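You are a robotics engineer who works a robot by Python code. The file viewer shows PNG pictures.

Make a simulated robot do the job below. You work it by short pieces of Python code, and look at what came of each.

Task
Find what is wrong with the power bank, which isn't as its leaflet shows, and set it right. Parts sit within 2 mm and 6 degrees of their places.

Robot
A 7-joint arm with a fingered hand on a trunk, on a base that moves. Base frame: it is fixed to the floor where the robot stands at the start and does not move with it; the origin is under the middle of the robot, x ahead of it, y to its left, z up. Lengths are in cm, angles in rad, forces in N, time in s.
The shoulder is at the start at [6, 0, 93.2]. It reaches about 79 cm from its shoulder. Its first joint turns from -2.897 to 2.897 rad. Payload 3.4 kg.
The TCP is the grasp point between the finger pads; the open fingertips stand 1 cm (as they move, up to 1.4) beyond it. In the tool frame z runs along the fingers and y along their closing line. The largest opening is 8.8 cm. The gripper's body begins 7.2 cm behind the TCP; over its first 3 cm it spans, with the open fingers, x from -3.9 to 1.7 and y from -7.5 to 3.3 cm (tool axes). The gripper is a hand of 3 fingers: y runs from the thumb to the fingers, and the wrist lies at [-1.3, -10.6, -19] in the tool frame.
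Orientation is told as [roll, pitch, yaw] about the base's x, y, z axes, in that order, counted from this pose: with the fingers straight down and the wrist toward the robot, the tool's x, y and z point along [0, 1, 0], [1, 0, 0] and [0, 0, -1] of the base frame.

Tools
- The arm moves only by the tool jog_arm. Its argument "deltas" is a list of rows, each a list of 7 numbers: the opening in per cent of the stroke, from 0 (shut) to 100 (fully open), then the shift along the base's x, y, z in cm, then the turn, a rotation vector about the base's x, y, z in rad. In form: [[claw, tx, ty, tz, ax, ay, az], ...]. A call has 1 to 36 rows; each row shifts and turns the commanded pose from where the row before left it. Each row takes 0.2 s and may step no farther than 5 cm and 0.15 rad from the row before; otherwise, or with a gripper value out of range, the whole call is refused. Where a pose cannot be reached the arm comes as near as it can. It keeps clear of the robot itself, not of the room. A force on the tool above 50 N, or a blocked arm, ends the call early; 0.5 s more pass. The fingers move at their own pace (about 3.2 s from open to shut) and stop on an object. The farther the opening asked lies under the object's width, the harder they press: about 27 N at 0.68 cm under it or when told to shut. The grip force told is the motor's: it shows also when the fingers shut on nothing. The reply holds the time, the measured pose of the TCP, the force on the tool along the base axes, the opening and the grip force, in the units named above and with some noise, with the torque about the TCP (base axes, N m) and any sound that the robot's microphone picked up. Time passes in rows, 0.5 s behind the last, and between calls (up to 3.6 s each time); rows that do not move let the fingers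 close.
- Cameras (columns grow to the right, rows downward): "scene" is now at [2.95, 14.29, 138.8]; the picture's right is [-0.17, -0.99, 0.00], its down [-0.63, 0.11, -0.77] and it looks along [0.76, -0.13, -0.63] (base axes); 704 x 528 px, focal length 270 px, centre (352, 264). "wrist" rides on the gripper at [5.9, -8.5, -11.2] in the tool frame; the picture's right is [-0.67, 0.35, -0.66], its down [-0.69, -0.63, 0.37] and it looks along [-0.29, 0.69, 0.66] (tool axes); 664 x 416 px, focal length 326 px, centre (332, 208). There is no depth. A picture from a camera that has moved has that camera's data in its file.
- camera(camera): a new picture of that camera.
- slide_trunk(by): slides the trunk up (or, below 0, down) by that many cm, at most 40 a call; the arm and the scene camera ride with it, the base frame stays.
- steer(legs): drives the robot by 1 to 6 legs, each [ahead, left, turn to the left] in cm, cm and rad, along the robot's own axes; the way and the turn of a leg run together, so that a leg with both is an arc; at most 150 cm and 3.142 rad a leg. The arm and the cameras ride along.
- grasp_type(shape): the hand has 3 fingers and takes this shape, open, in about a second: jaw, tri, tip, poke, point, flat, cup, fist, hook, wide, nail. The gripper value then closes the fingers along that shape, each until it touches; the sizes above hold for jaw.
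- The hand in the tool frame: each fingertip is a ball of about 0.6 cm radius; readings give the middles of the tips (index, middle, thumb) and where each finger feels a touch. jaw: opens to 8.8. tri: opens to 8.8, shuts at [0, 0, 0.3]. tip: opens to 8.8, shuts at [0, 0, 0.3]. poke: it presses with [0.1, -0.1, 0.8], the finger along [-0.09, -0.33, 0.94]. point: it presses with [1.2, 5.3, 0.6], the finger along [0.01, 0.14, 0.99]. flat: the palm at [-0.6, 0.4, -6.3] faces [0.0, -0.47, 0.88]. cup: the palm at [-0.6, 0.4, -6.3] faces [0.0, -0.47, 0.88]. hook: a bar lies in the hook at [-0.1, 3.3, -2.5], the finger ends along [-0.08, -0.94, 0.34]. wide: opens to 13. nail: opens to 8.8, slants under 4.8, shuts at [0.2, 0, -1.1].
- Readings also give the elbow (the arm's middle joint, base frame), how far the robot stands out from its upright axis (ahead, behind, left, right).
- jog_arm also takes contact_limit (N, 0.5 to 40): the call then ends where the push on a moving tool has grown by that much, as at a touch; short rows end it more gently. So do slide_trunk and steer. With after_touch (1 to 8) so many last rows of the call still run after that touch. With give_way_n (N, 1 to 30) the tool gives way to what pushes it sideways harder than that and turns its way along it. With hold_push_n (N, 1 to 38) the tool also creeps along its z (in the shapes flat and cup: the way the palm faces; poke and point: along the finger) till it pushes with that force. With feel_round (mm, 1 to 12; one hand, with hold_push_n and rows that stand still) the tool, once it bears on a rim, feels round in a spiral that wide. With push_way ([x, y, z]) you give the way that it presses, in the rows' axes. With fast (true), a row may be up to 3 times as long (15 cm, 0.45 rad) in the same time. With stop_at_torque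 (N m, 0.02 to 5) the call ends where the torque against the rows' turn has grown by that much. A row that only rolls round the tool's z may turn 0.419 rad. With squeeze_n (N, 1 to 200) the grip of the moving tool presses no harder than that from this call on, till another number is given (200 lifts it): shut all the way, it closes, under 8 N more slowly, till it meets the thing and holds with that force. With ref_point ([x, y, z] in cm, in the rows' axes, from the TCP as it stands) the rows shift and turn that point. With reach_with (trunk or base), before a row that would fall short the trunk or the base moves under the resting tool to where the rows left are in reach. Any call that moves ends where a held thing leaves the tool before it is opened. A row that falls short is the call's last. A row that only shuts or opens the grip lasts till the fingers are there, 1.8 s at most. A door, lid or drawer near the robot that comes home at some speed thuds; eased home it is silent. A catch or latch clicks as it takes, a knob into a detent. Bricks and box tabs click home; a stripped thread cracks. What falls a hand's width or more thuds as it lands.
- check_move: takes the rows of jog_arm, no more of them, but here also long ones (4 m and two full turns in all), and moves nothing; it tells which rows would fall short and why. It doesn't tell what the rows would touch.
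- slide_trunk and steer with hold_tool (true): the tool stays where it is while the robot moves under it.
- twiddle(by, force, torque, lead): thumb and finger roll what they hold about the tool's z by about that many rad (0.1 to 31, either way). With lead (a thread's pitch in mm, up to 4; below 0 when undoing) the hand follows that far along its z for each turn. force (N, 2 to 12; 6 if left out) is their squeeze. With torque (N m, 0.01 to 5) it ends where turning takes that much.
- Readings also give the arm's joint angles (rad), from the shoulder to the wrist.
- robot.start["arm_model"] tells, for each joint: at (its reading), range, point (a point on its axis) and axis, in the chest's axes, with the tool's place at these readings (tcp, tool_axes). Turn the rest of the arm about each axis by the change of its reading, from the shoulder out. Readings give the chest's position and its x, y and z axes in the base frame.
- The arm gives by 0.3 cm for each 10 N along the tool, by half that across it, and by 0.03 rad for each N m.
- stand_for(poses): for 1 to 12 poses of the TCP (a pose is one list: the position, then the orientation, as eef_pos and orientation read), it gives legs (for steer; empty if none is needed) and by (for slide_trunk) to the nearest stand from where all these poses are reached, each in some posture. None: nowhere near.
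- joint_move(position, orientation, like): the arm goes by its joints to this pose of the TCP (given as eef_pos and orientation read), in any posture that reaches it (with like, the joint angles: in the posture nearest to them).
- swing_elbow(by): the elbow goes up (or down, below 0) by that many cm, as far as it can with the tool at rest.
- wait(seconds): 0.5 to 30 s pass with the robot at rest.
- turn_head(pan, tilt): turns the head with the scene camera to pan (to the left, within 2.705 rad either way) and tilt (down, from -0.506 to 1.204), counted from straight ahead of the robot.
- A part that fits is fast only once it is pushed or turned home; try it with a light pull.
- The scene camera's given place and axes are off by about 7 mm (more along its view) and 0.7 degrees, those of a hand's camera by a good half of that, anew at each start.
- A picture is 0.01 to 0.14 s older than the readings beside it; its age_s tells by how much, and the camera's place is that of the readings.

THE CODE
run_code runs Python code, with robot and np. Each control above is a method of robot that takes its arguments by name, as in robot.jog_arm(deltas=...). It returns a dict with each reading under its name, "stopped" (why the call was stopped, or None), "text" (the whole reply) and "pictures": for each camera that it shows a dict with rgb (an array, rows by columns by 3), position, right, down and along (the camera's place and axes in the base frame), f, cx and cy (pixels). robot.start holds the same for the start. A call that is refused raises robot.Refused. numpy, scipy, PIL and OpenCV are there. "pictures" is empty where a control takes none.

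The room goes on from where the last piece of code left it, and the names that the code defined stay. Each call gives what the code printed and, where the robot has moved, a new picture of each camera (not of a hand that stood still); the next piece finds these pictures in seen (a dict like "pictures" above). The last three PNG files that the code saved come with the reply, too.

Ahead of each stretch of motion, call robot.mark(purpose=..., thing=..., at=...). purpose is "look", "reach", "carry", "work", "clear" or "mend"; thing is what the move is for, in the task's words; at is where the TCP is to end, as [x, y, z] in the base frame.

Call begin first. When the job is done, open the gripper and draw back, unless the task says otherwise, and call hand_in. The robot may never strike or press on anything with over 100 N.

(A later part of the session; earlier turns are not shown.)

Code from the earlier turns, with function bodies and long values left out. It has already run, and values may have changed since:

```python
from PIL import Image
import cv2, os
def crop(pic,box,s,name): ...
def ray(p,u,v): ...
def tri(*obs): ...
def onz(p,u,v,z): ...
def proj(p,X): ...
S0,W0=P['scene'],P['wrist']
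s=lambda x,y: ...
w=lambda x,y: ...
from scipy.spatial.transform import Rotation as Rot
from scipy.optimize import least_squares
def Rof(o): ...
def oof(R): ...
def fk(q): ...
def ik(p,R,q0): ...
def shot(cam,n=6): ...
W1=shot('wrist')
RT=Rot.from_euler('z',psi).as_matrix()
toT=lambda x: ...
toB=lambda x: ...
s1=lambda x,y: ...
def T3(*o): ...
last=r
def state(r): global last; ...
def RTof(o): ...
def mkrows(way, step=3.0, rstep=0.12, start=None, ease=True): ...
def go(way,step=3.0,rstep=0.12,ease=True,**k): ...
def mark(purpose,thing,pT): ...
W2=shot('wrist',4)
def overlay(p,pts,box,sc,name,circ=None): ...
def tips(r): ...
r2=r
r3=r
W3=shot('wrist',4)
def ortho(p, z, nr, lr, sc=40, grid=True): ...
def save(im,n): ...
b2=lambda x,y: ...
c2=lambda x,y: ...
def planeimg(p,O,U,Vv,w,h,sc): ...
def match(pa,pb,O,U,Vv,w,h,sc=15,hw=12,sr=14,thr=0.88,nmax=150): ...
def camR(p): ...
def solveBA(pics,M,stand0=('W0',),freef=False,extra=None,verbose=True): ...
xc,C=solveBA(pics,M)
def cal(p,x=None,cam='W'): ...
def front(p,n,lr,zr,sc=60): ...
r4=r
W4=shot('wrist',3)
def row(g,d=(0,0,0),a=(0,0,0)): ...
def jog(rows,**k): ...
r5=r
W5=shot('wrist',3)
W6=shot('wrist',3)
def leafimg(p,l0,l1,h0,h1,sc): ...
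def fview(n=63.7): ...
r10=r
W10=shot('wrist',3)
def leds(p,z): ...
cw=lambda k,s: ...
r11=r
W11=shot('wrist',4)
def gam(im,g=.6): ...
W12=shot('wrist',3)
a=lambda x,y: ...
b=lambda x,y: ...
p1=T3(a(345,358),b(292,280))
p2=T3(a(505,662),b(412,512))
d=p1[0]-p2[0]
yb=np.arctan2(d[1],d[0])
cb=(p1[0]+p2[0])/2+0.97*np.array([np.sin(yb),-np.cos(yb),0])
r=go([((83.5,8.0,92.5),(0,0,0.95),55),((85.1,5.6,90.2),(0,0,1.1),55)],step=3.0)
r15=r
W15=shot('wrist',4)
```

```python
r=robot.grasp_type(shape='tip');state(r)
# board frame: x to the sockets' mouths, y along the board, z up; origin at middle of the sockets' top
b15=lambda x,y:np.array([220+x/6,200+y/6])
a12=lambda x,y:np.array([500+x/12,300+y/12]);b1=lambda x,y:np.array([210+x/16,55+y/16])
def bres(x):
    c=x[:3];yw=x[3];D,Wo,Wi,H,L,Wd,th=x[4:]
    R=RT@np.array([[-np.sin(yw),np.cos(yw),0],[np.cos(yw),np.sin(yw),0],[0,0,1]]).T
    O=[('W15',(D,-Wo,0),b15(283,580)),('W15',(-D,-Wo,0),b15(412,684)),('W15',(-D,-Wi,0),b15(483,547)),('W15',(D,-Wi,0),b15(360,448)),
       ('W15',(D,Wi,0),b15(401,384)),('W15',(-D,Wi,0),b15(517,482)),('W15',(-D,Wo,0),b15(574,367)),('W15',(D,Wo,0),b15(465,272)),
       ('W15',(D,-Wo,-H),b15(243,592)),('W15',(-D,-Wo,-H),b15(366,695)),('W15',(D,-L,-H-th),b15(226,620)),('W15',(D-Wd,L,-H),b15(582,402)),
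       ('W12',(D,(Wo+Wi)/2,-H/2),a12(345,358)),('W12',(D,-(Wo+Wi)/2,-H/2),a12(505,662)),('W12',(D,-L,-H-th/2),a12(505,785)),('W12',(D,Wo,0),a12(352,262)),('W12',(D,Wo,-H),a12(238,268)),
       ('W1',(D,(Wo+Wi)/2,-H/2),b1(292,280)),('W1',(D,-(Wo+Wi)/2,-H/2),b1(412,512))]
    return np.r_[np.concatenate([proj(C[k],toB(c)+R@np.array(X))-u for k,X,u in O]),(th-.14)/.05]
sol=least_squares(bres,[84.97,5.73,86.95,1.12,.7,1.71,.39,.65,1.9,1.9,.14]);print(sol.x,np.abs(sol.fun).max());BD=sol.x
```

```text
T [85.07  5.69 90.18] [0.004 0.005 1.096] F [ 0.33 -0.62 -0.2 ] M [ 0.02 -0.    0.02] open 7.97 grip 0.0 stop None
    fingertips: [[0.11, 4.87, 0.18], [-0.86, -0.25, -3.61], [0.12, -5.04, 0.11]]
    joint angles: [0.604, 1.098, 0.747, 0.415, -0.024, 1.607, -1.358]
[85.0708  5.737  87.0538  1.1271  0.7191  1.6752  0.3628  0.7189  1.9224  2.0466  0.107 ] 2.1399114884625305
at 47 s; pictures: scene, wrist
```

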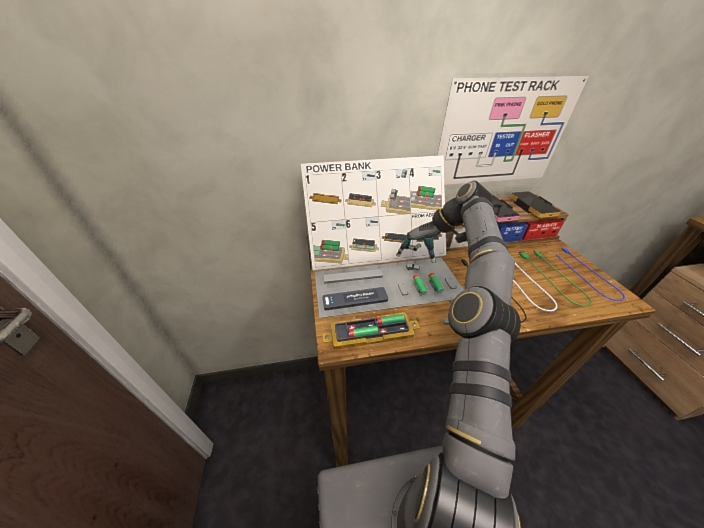

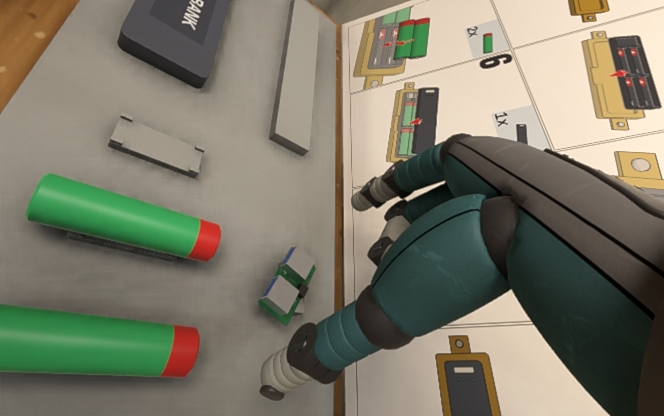

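```python
W16=shot('wrist',3);C['W16']=cal(W16);r16=r
r=go([((85.0,5.8,88.5),(0,0,1.124),56),((85.0,5.8,87.08),(0,0,1.124),56)],step=0.6,contact_limit=4)
r17=r;W17=shot('wrist',4);C['W17']=cal(W17)
def tool_cam(p,r):
    # the calibrated wrist camera in a frame that rides with the tool (axes as T when the tool is at yaw 0, origin at the TCP)
    Q=RTof([0,0,0])@Rof(r['orientation']).T;c=cal(p)
    return dict(position=Q@(c['position']-np.array(r['eef_pos'])),right=Q@c['right'],down=Q@c['down'],along=Q@c['along'])
TCs=[tool_cam(p,q) for p,q in [(W2,r2),(W3,r3),(W4,r4),(W5,r5),(W10,r10),(W11,r11),(W15,r15),(W17,r17)]]
print(np.array([toT(t['position']) for t in TCs]))
TC={k:np.mean([t[k] for t in TCs],0) for k in TCs[0]}
def inT(p): return dict(p,**TC)
def tipsT(r): return [RTof([0,0,0])@np.array(t) for t in r['fingertips']]
save(gam(ortho(inT(W17),86.97-r['eef_pos'][2],(-4,4),(-3,3),120),.8),'a.png')
overlay(inT(W17),tipsT(r),(260,190,420,370),6,'b.png',0.55)
```

```text
T [85.03  5.7  87.06] [-0.    -0.004  1.127] F [0.32 0.01 0.4 ] M [ 0.01  0.   -0.01] open 4.92 grip 0.2 stop None
    fingertips: [[-0.02, 3.01, 0.25], [-0.84, -0.31, -3.93], [-0.01, -3.08, 0.31]]
    joint angles: [0.679, 1.072, 0.759, 0.613, -0.007, 1.487, -1.421]
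    joints allow a turn about the tool's z of: [2.967, 0.0]
[[-8.4   5.81 10.77]
 [-8.47  5.82 10.8 ]
 [-8.6   5.65 10.79]
 [-8.46  5.7  10.86]
 [-8.6   5.72 10.76]
 [-8.45  5.71 10.81]
 [-8.61  5.72 10.75]
 [-8.52  5.68 10.73]]
at 49 s; pictures: scene, wrist, a.png, b.png
```

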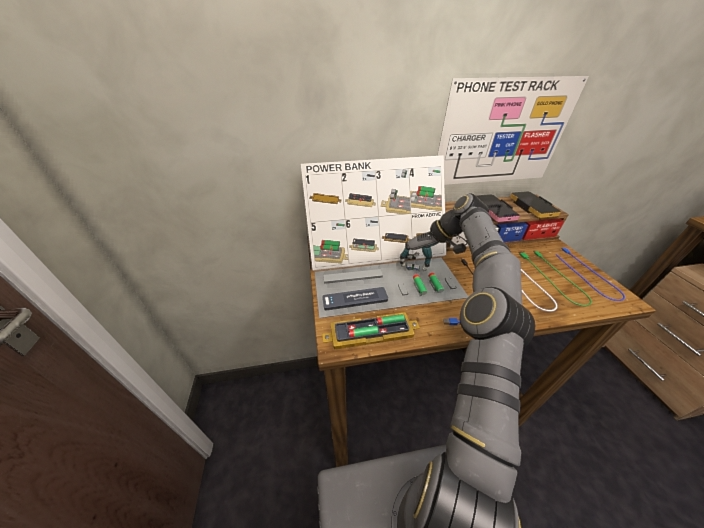

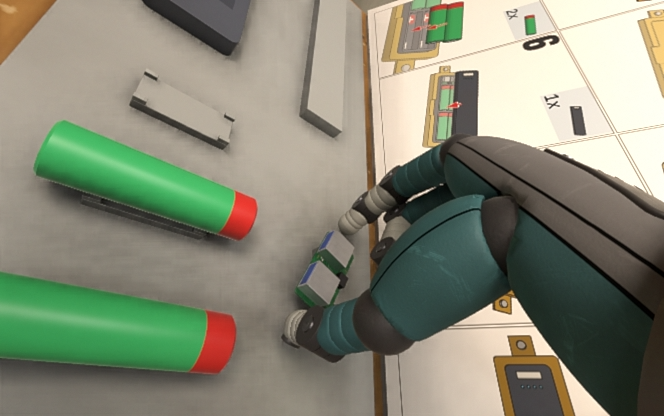

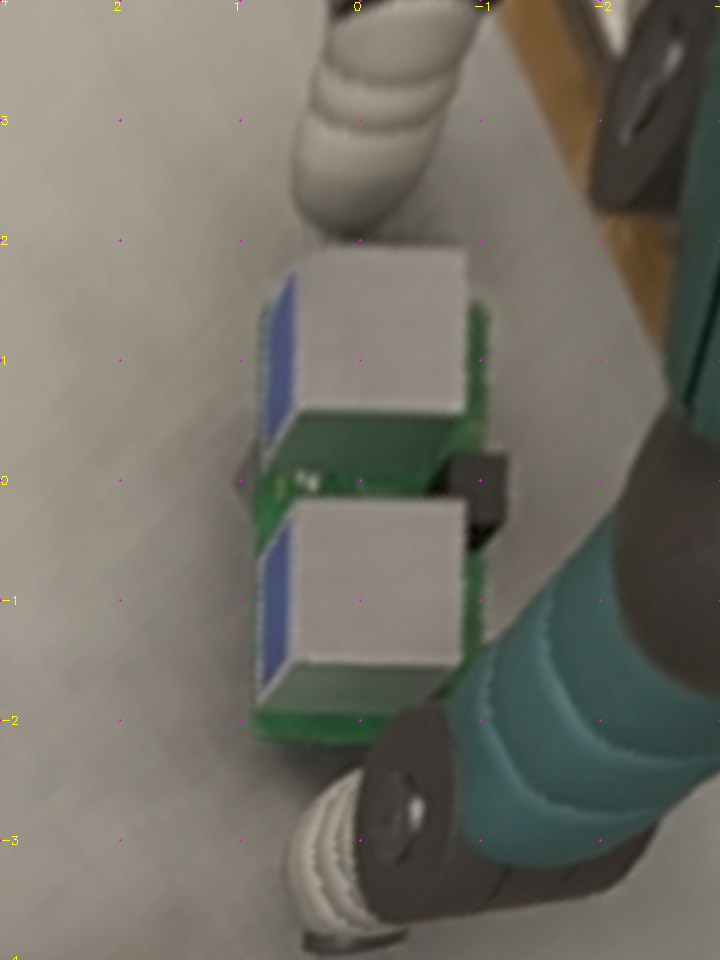

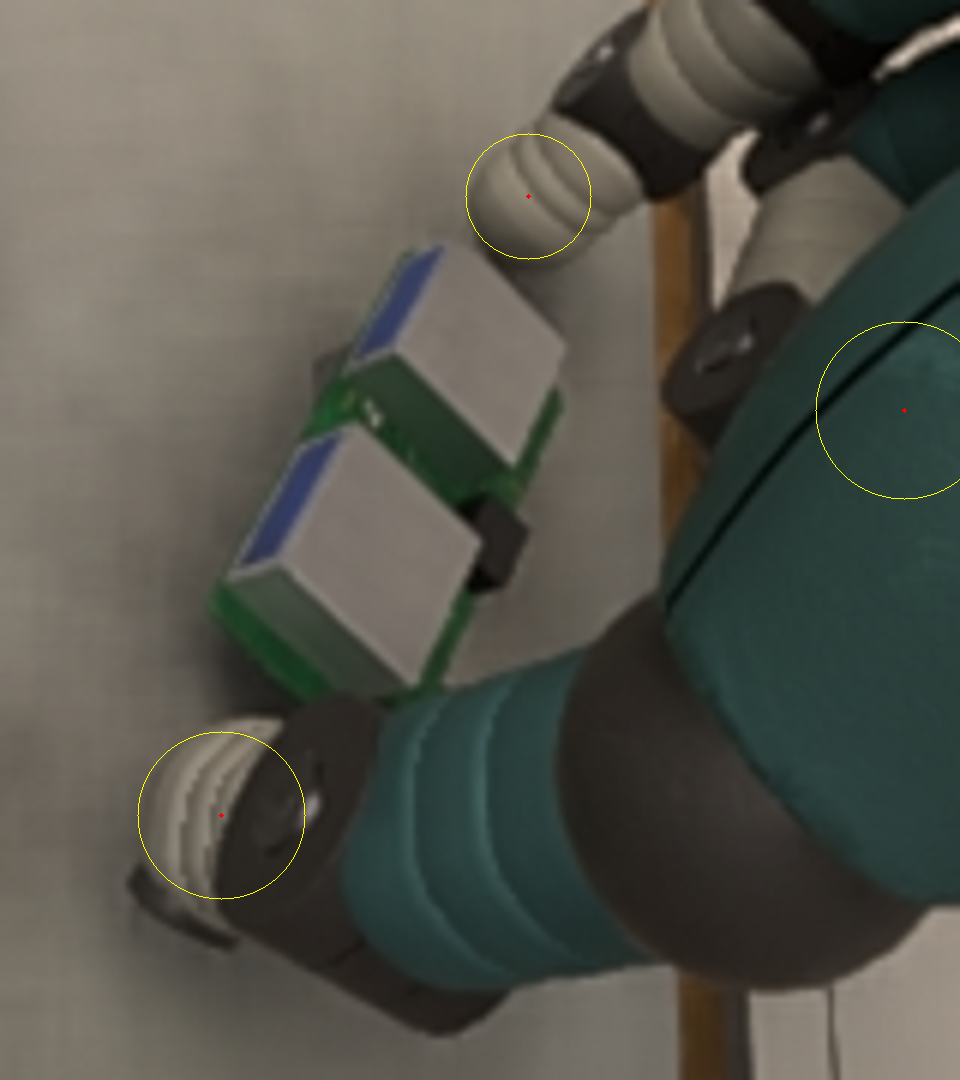

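```python
r=jog([row(50,(0.2*np.cos(1.124),0.2*np.sin(1.124),0.03)),row(0),row(0),row(0)],squeeze_n=5)
r18=r;W18=shot('wrist',4);C['W18']=cal(W18)
save(gam(ortho(inT(W18),-0.05,(-4,4),(-3,3),120),.8),'a.png')
overlay(inT(W18),tipsT(r),(260,190,420,370),6,'b.png',0.55)
```

```text
T [84.93  5.86 87.19] [-0.002 -0.004  1.127] F [ 0.36 -0.4   0.2 ] M [-0.    0.01  0.  ] open 3.47 grip 5.1 stop None
    mean force: [0.04, 0.03, -0.14]
    fingertips: [[0.03, 2.3, 0.3], [-0.82, -0.32, -4.56], [0.03, -2.49, 0.25]]
    touch: [[-0.03, 1.84, 0.36], -, [0.06, -2.04, 0.33]]
    joint angles: [0.677, 1.07, 0.759, 0.614, -0.007, 1.484, -1.419]
    joints allow a turn about the tool's z of: [2.967, 0.0]
at 51 s; pictures: scene, wrist, a.png, b.png
```

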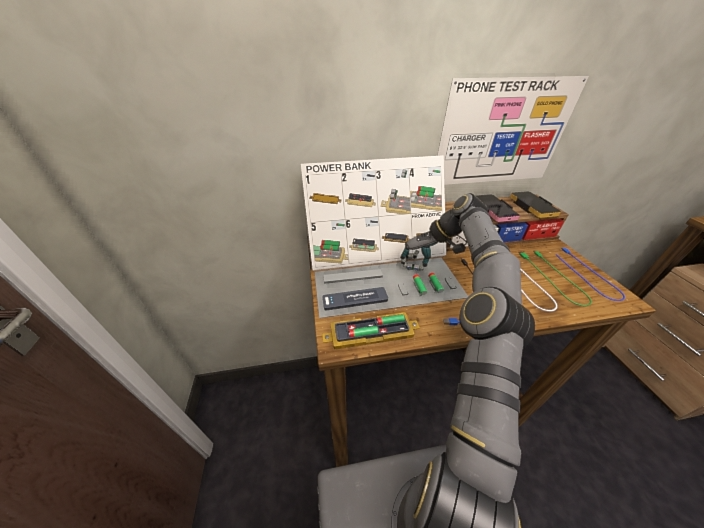

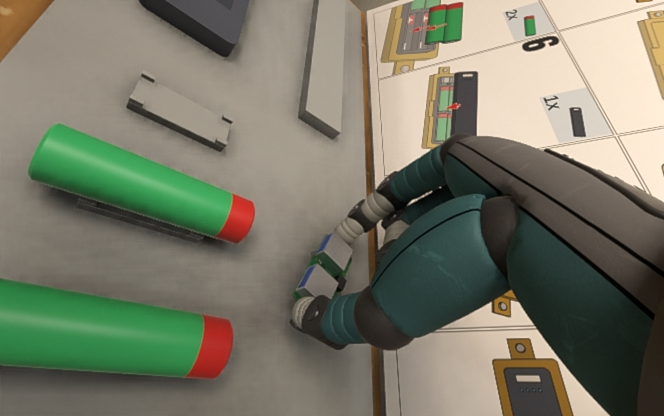

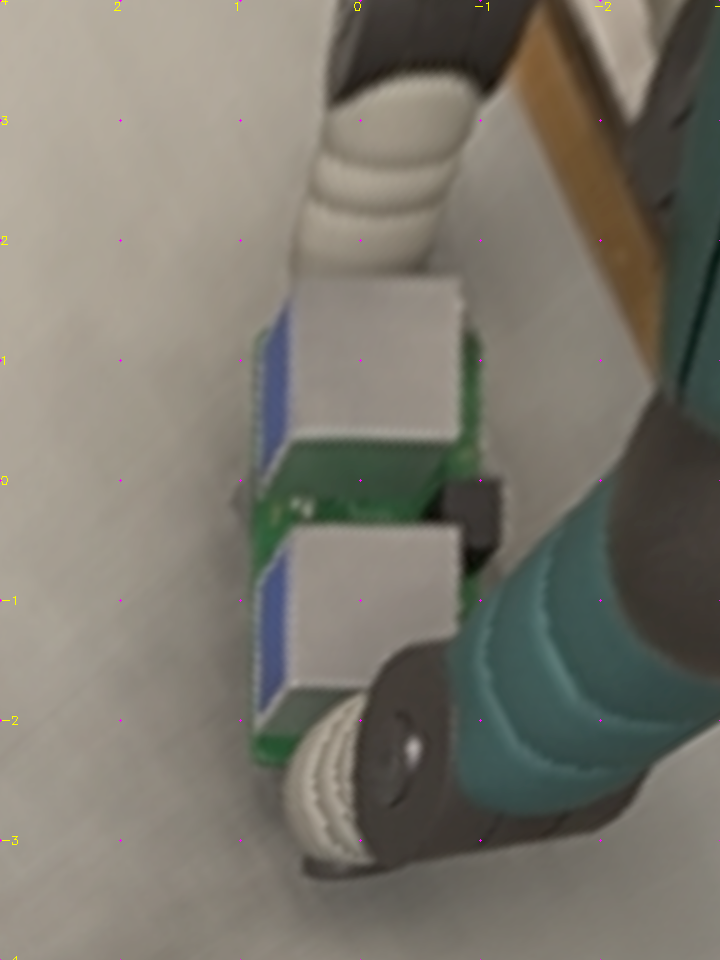

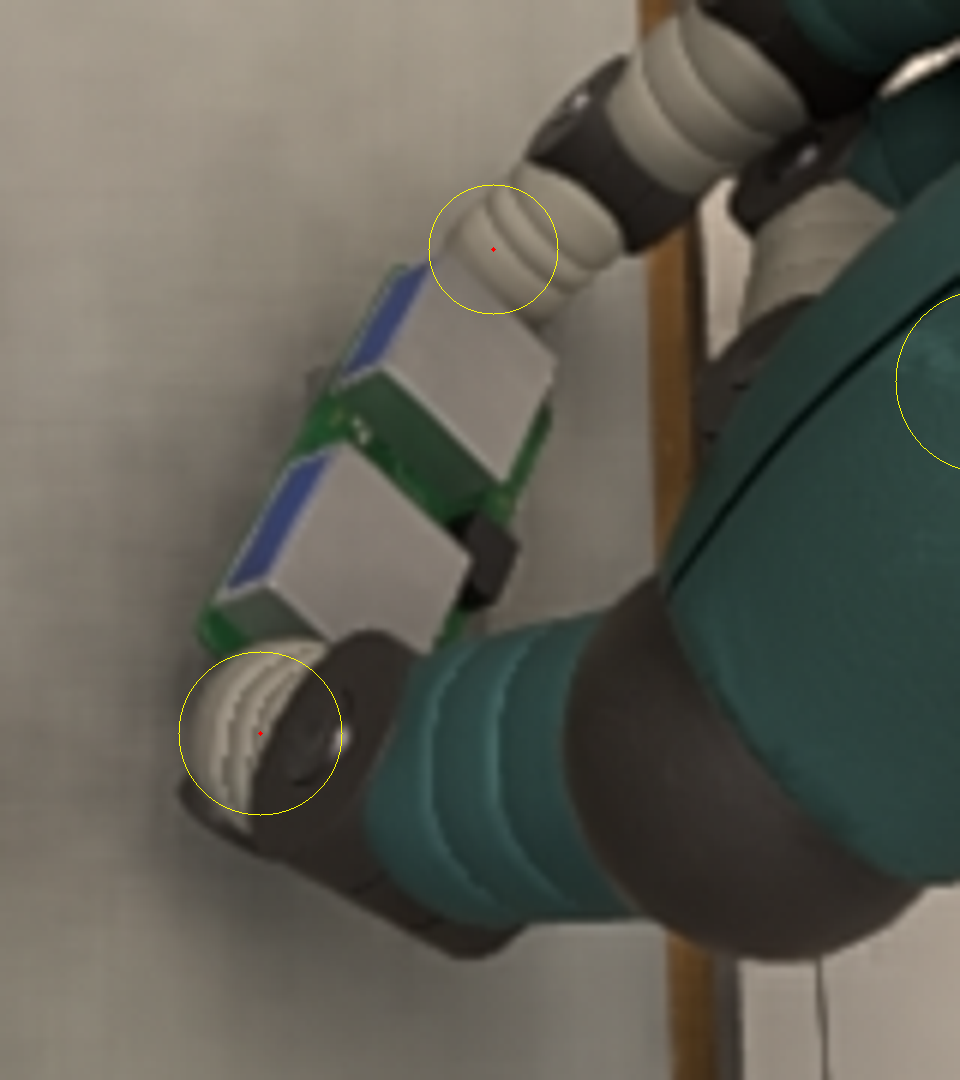

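```python
mark('carry','board',(66.0,29.8,87.9))
r=jog([row(0,(0,0,0.3)),row(0,(0,0,0.6)),row(0,(0,0,0.8)),row(0,(-0.2,0.2,0.8))])
r19=r;W19=shot('wrist',3);C['W19']=cal(W19)
save(np.hstack([gam(ortho(inT(W),-0.05,(-4,4),(-2.5,2.5),110),.8) for W in (W18,W19)]),'a.png')
```

```text
T [84.86  6.13 89.59] [-0.002 -0.004  1.127] F [ 0.14 -0.38  0.4 ] M [-0.01  0.02  0.  ] open 3.47 grip 4.7 stop None
    fingertips: [[0.03, 2.3, 0.3], [-0.74, -0.17, -4.86], [0.03, -2.49, 0.25]]
    touch: [[-0.05, 1.95, 0.32], -, [0.02, -1.96, 0.3]]
    joint angles: [0.644, 1.063, 0.757, 0.527, -0.005, 1.555, -1.391]
    joints allow a turn about the tool's z of: [2.967, 0.0]
at 52 s; pictures: scene, wrist, a.png
```

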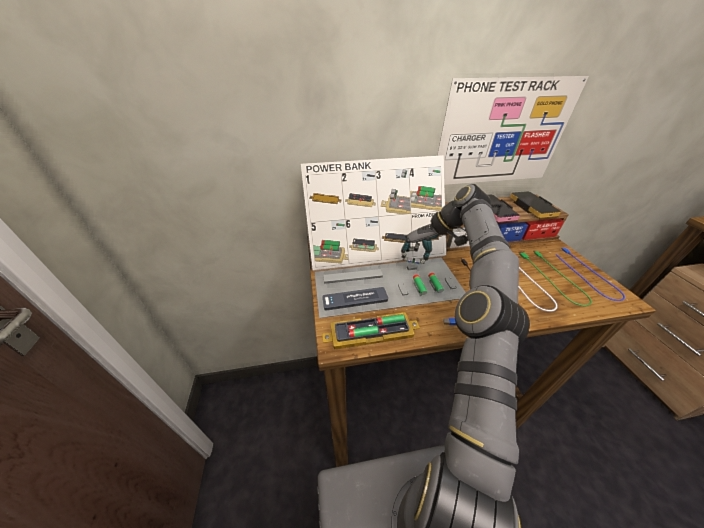

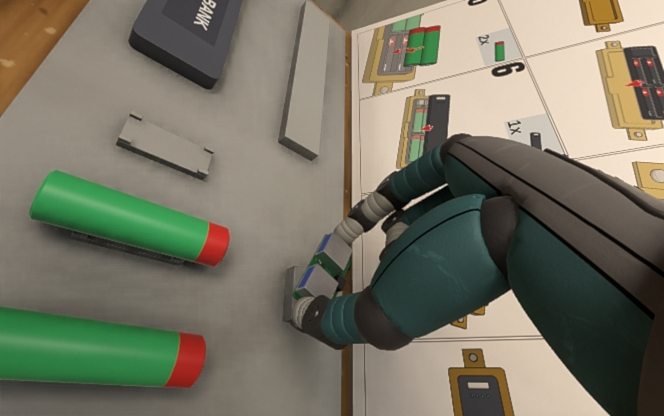

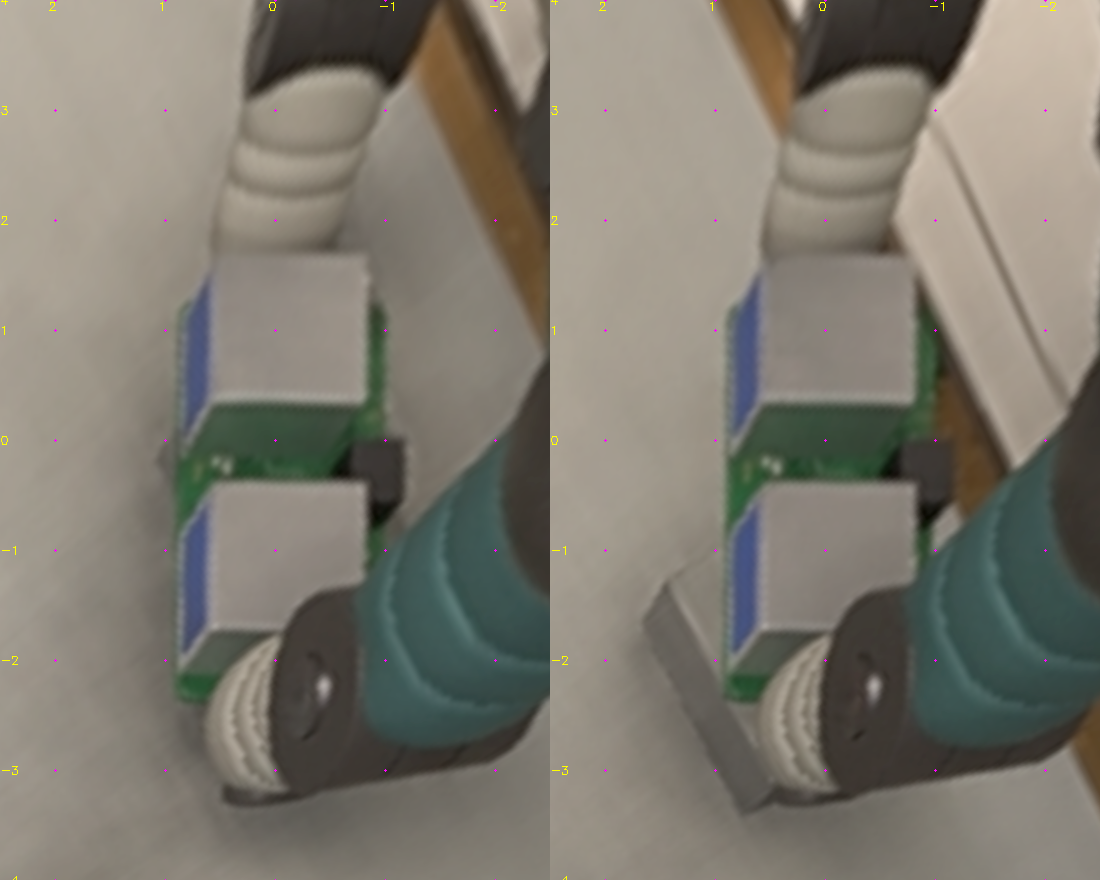

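```python
way=[((80,12,91.5),(0,0,0.85),0),((68,27.5,91.3),(0.16,0,0.1),0),((65.95,29.85,89.2),(0.22,0,0),0)]
print(robot.check_move(deltas=mkrows(way+[((65.95,29.85,87.5),(0.22,0,0),0)]))['text'])
q,e=ik(np.array([65.95,29.85,87.5])-toT(last['chest position']),Rof([0.22,0,0]),np.array([.6,-.5,.5,2.15,.39,.8,-.25]));print(q,e)
```

```text
every row is in reach
fingertips at the last pose, as now bent (base frame): [[74.3, 5.1, 87.2], [71.4, 4.3, 92.0], [69.8, 6.7, 87.2]]
[ 0.4316 -0.3827  0.5666  2.3995  0.6458  0.4579 -0.2503] 0.00011373197908293425
at 52 s; pictures: scene, wrist
```

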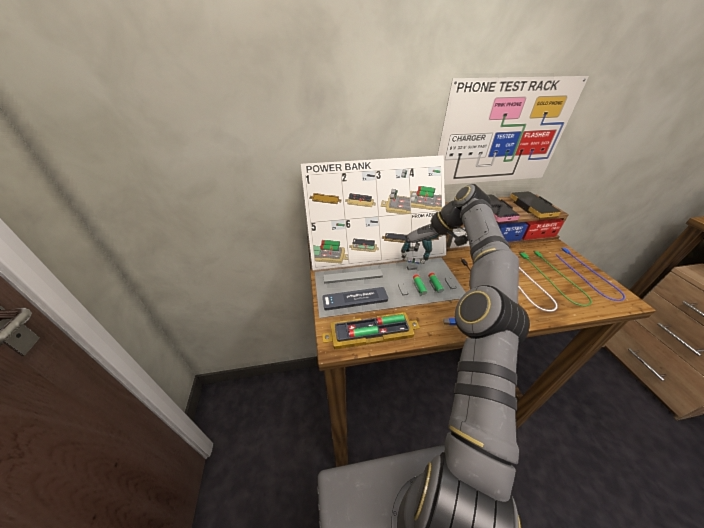

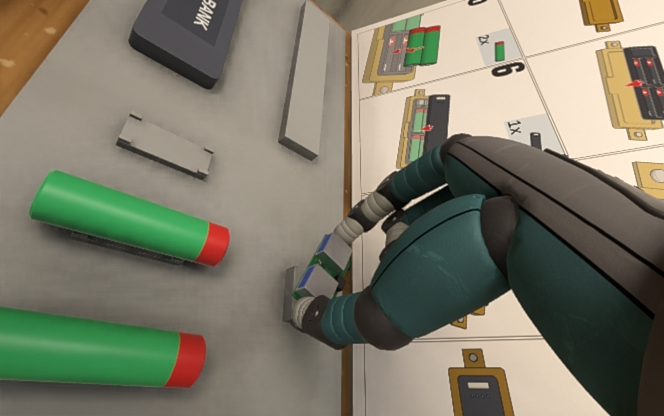

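```python
r=go(way,step=3.0)
r20=r;W20=shot('wrist',4);C['W20']=cal(W20)
save(gam(ortho(C['W20'],87.06,(61,71),(22,35),90)),'a.png')
crop(gam(W20['rgb'],.7),(220,190,440,400),5,'b.png')
```

```text
T [65.81 29.92 89.17] [0.219 0.006 0.011] F [ 0.22 -0.03 -0.1 ] M [-0.02  0.   -0.03] open 3.47 grip 4.8 stop None
    fingertips: [[0.03, 2.3, 0.3], [-0.74, -0.17, -4.86], [-0.01, -2.43, 0.24]]
    touch: [[0.05, 1.92, 0.31], -, [-0.03, -1.98, 0.31]]
    joint angles: [0.52, -0.433, 0.62, 2.361, 0.693, 0.553, -0.286]
    joints allow a turn about the tool's z of: [0.175, -3.84]
at 56 s; pictures: scene, wrist, a.png, b.png
```

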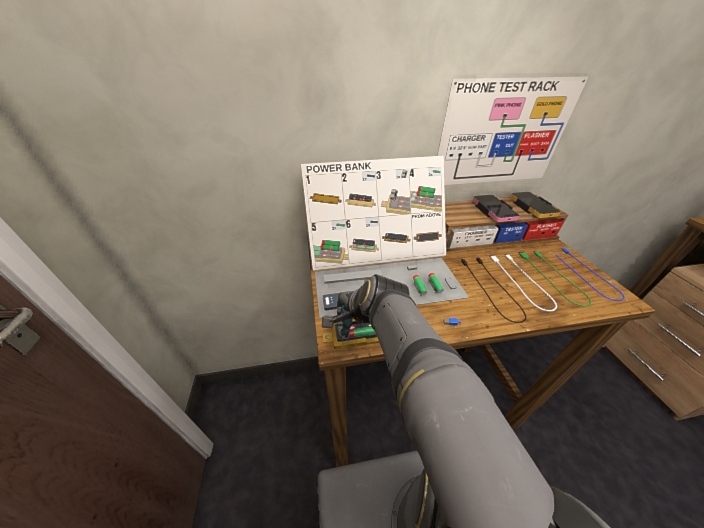

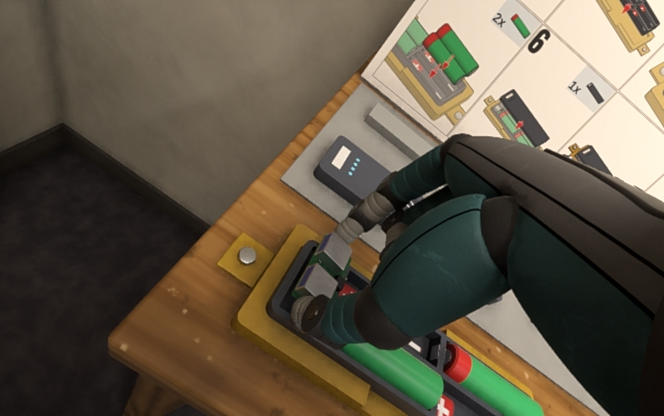

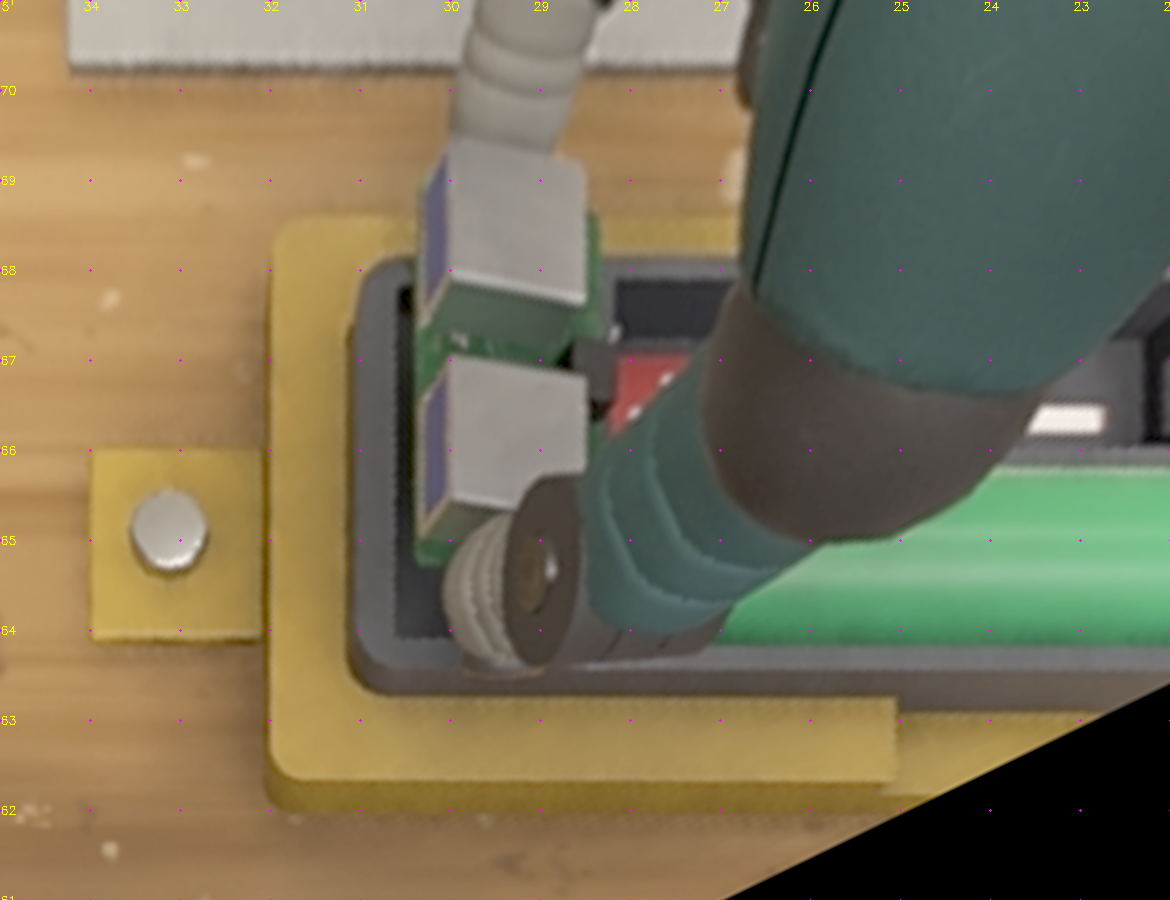

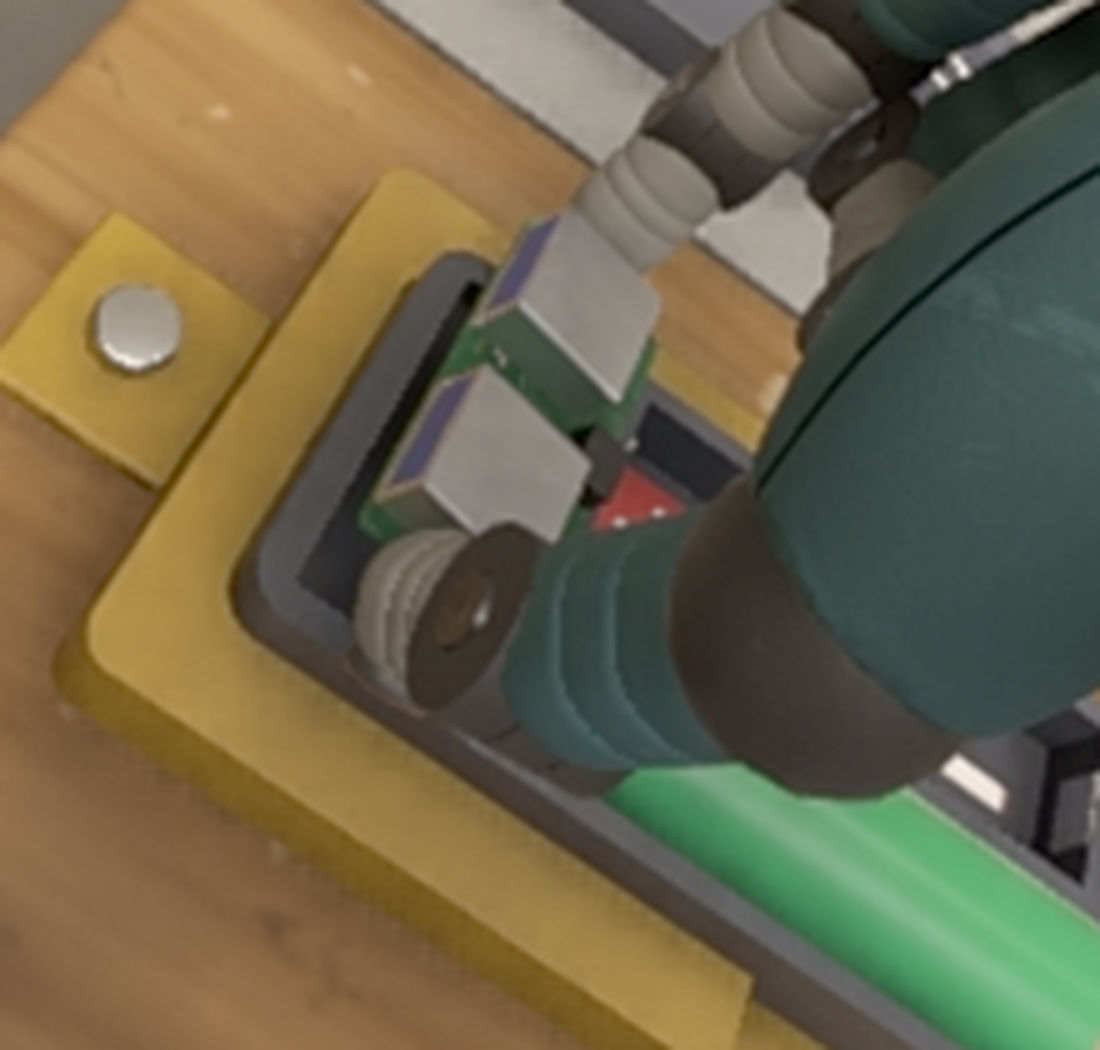

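```python
from scipy.ndimage import map_coordinates, gaussian_filter
def edgepts(p,A,B,sr=3.0,n=10,img=None,thr=1.5):
    I=img if img is not None else gam(p['rgb'],.6).astype(float)
    X=A+(B-A)*np.linspace(0,1,n)[:,None];uv=proj(p,X);t=uv[-1]-uv[0];t/=np.linalg.norm(t);nn=np.array([-t[1],t[0]])
    s=np.arange(-sr-1,sr+1.01,.1);out=[]
    for x,u in zip(X,uv):
        if not(5<u[0]<I.shape[1]-5 and 5<u[1]<I.shape[0]-5): continue
        pr=0
        for k in(-1.5,-.5,.5,1.5):
            q=u+s[:,None]*nn+k*t-.5
            pr=pr+np.stack([map_coordinates(I[...,c],[q[:,1],q[:,0]],order=1) for c in range(3)],1)/4
        g=np.linalg.norm(gaussian_filter(pr,(6,0),order=(1,0),mode='nearest'),axis=1)*10
        i=10+g[10:-10].argmax()
        if g[i]>thr and 10<i<len(s)-11: out.append((x,u+s[i]*nn,nn))
    return out
ZR=87.06
def sN(n,l0,l1,z=ZR): return (toB([n,l0,z]),toB([n,l1,z]))
def sL(l,n0,n1,z=ZR): return (toB([n0,l,z]),toB([n1,l,z]))
for nm,sg,ax in [('ob',sN(68.18,30,18),0),('of',sN(63.58,29.5,26.5),0),('ol',sL(30.96,64.6,67.6),1),('bl',sL(30.53,64.3,67.6),1),('br',sL(28.5,64.2,66.5),1),('bf',sN(63.93,30.2,28.7),0),('bb',sN(67.87,30.3,28.7),0),
    ('cb',sN(67.92,27.9,22),0),('cm',sN(66.03,27.9,22),0),('cr',sL(21.55,67.5,67.8),1),('cr',sL(21.55,66.1,66.45),1),('cl',sL(28.12,65.3,65.65),1),('cl',sL(28.12,63.92,64.3),1),('c2',sL(21.1,67.5,67.8),1),('cf',sN(63.86,27.7,26.2),0)]:
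    e=edgepts(C['W11'],*sg,sr=1.3);v=np.array([(RT.T@(lambda o,d:o+d*(ZR-o[2])/d[2])(*ray(C['W11'],*u)))[ax] for _,u,_ in e]);print(nm,v.round(3))
```

```text
ob [68.2   68.196 68.205 68.18  68.18  68.18  68.18  68.18  68.151 68.151]
of [63.594 63.59  63.592 63.587 63.587 63.585 63.585 63.585 63.583 63.58 ]
ol [30.972 30.969 30.966 30.97  30.967 30.967 30.963 30.964 30.96  30.956]
bl [30.551 30.549 30.549 30.546 30.547 30.544 30.544 30.541 30.541 30.537]
br [28.484 28.48  28.476 28.472 28.469 28.496 28.475 28.474 28.478 28.481]
bf [63.928 63.928 63.923 63.923 63.92  63.92  63.92  63.92  63.92  63.92 ]
bb [67.866 67.866 67.862 67.862 67.862 67.862 67.862 67.862 67.858 67.858]
cb [67.924 67.924 67.92  67.92  67.916 67.912 67.911 67.907 67.902 67.898]
cm [66.043 66.047 66.037 66.033 66.03  66.026 66.026 66.019 66.015 66.03 ]
cr [21.54  21.534 21.534 21.534 21.534 21.534 21.534 21.534 21.534 21.534]
cr [21.53  21.535 21.53  21.53  21.53  21.53  21.53  21.53  21.525 21.53 ]
cl [28.113 28.116 28.116 28.116 28.12  28.124 28.12  28.116 28.109 28.105]
cl [28.11  28.113 28.117 28.117 28.123 28.13  28.133 28.13  28.13  28.13 ]
c2 [21.1   21.1   21.1   21.105 21.105 21.111 21.111 21.105 21.105 21.105]
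cf [63.837 63.837 63.839 63.836 63.836 63.834 63.834 63.831 63.831 63.828]
at 56 s; pictures: none, as the robot has not moved
```

```python
def fitpose(p,segs,ctr,sig,x0=None,srs=(4,2,1.3),name=None,box=None,sc=5):
    # rigid shift (T axes) and turn about ctr of the model, so that its edges lie on the picture's
    I=gam(p['rgb'],.6).astype(float);x=np.zeros(6) if x0 is None else np.array(x0,float);sig=np.array(sig);xp=x.copy()
    tf=lambda x,X:(X-ctr)@Rot.from_rotvec(RT@x[3:]).as_matrix().T+ctr+RT@x[:3]
    for sr in srs:
        E=[]
        for A,B in segs:
            A2,B2=tf(x,A),tf(x,B);n=int(np.clip(np.linalg.norm(proj(p,A2)-proj(p,B2))/4,3,14))
            for X,u,nn in edgepts(p,A2,B2,sr,n,I):
                t=np.linalg.norm(X-A2)/np.linalg.norm(B2-A2);E.append((A+(B-A)*t,u,nn))
        X,U,N=map(np.array,zip(*E))
        def f(x):
            e=((proj(p,tf(x,X))-U)*N).sum(1)/0.3
            return np.r_[np.sign(e)*np.sqrt(3*np.log1p(e*e/3)),(x-xp)/sig]
        s_=least_squares(f,x,x_scale=sig);x=s_.x
    e=((proj(p,tf(x,X))-U)*N).sum(1)
    print('fit',x.round(3),'sd',np.sqrt(np.diag(np.linalg.inv(s_.jac.T@s_.jac))).round(3),'n',len(e),'med',np.median(abs(e)).round(2))
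    if name:
        im=np.array(Image.fromarray(I.astype(np.uint8)).crop(box).resize(((box[2]-box[0])*sc,(box[3]-box[1])*sc),Image.BICUBIC))
        for A,B in segs:
            a_,b_=[tuple(((proj(p,tf(x,Y))-box[:2])*sc).round().astype(int).tolist()) for Y in(A,B)];cv2.line(im,a_,b_,(0,255,255),1)
        save(im,name)
    return x
zt=0.0;D_=.7;Wo=1.7;Wi=.37;H_=.7
BSEG=[sN(-Wo,.6,.1,zt),sN(-Wi,.6,-.6,zt),sN(Wi,.6,-.6,zt),sL(-D_,-1.2,-.45,zt),sL(-D_,.45,1.2,zt),sL(D_,-1.8,-.3,-.82),sL(D_,-.3,1.7,-.82),sN(-1.94,.6,.4,-.82)]
xb=fitpose(inT(W19),BSEG,np.zeros(3),[.3,.3,.3,.02,.02,.02],x0=[-.03,-.1,0,0,0,0],name='a.png',box=(280,220,370,310),sc=10)
xb2=fitpose(inT(W20),BSEG,np.zeros(3),[.3,.3,.3,.02,.02,.02],x0=xb,srs=(2,1.3))
SSEG=[sL(30.965,64.3,67.4),sL(30.545,64.2,67.7),sN(67.92,27.9,27.0),sN(68.19,28,27.0),sN(63.59,27,20),sN(63.83,26.5,22.2),sL(21.53,66.1,67.3),sN(66.02,23.5,21.8)]
xs=fitpose(C['W20'],SSEG,toB([65.89,29.5,ZR]),[.3,.3,.3,.003,.003,.01],name='b.png',box=(230,220,470,416))
```

```text
fit [ 0.107 -0.234 -0.221  0.001 -0.007  0.001] sd [0.03  0.022 0.04  0.014 0.01  0.006] n 34 med 0.18
fit [ 0.121 -0.211 -0.226  0.007 -0.002 -0.014] sd [0.032 0.022 0.042 0.014 0.012 0.006] n 38 med 0.24
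fit [-0.05   0.078  0.032 -0.001 -0.001  0.003] sd [0.017 0.007 0.028 0.002 0.003 0.002] n 69 med 0.24
at 56 s; pictures: a.png, b.png
```

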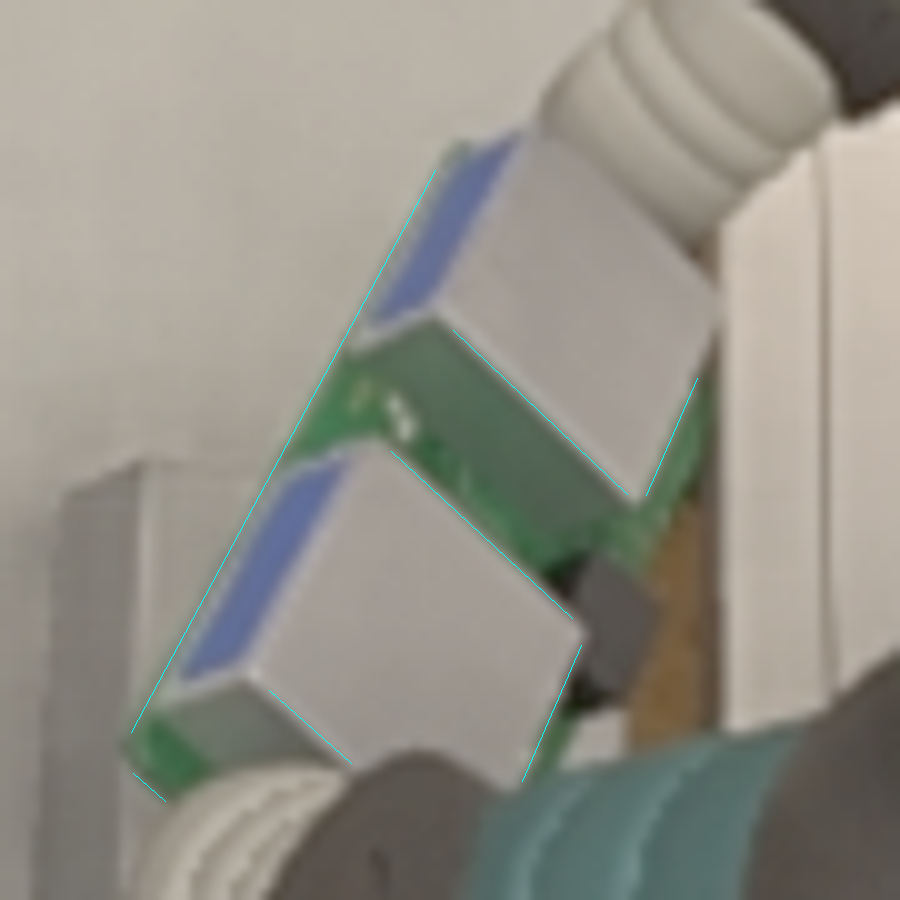

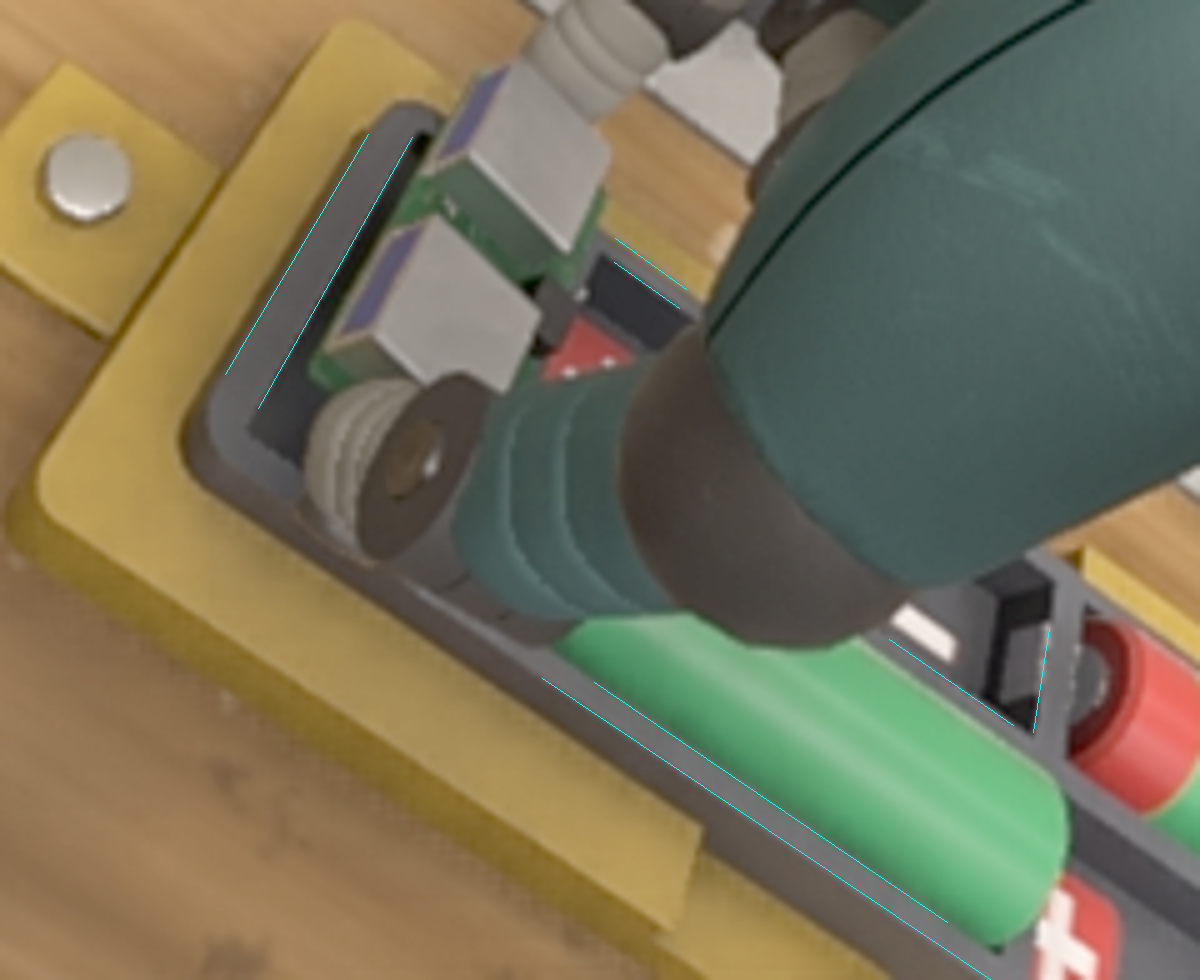

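```python
LSEG=[sN(2.3,7.7,2,0),sN(-2.3,7.7,1.2,0),sL(8.38,-1.7,1.7,0),sL(-8.38,-1.6,1.5,0),sN(-2.3,-4,-7.7,0),sN(-2.3,7.7,1.2,-1.05)]
xl=fitpose(inT(W11),LSEG,np.zeros(3),[.3,.3,.3,.03,.03,.03],x0=[-.1,0,.15,0,0,0],srs=(3,2,1.3),name='a.png',box=(110,80,470,416),sc=3)
fitpose(inT(W10),LSEG,np.zeros(3),[.3,.3,.3,.03,.03,.03],x0=xl,srs=(2,1.3))
fitpose(inT(W12),LSEG,np.zeros(3),[.3,.3,.3,.03,.03,.03],x0=xl,srs=(2,1.3))
fitpose(inT(W5),LSEG[:5],np.zeros(3),[.3,.3,.3,.003,.003,.03],x0=[-.1,0,.1,0,0,0],srs=(3,2,1.3))
fitpose(inT(W6),LSEG[:5],np.zeros(3),[.3,.3,.3,.01,.003,.03],x0=[-.1,0,.1,0,0,0],srs=(3,2,1.3))
for W in (W5,W10,W11): 
    L=leds(inT(W),0.12);print(L.mean(0),L[-1]-L[0])
```

```text
fit [-0.124  0.061  0.173 -0.002  0.004 -0.008] sd [0.01  0.008 0.012 0.002 0.003 0.001] n 83 med 0.1
fit [-0.079  0.091  0.153 -0.     0.008 -0.004] sd [0.008 0.007 0.01  0.002 0.002 0.001] n 84 med 0.08
fit [-0.096  0.08   0.118 -0.012 -0.008 -0.009] sd [0.008 0.008 0.011 0.002 0.003 0.001] n 84 med 0.11
fit [-0.121  0.082  0.091 -0.002  0.003 -0.003] sd [0.008 0.007 0.01  0.002 0.002 0.001] n 70 med 0.01
fit [-0.113  0.087  0.053 -0.006  0.002 -0.008] sd [0.01  0.008 0.012 0.002 0.002 0.001] n 70 med 0.0
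[-0.1     6.2675  0.12  ] [1.8 0.  0. ]
[0.0125 6.265  0.12  ] [1.8 0.  0. ]
[0.005  6.2375 0.12  ] [ 1.81 -0.01  0.  ]
at 56 s; pictures: a.png
```

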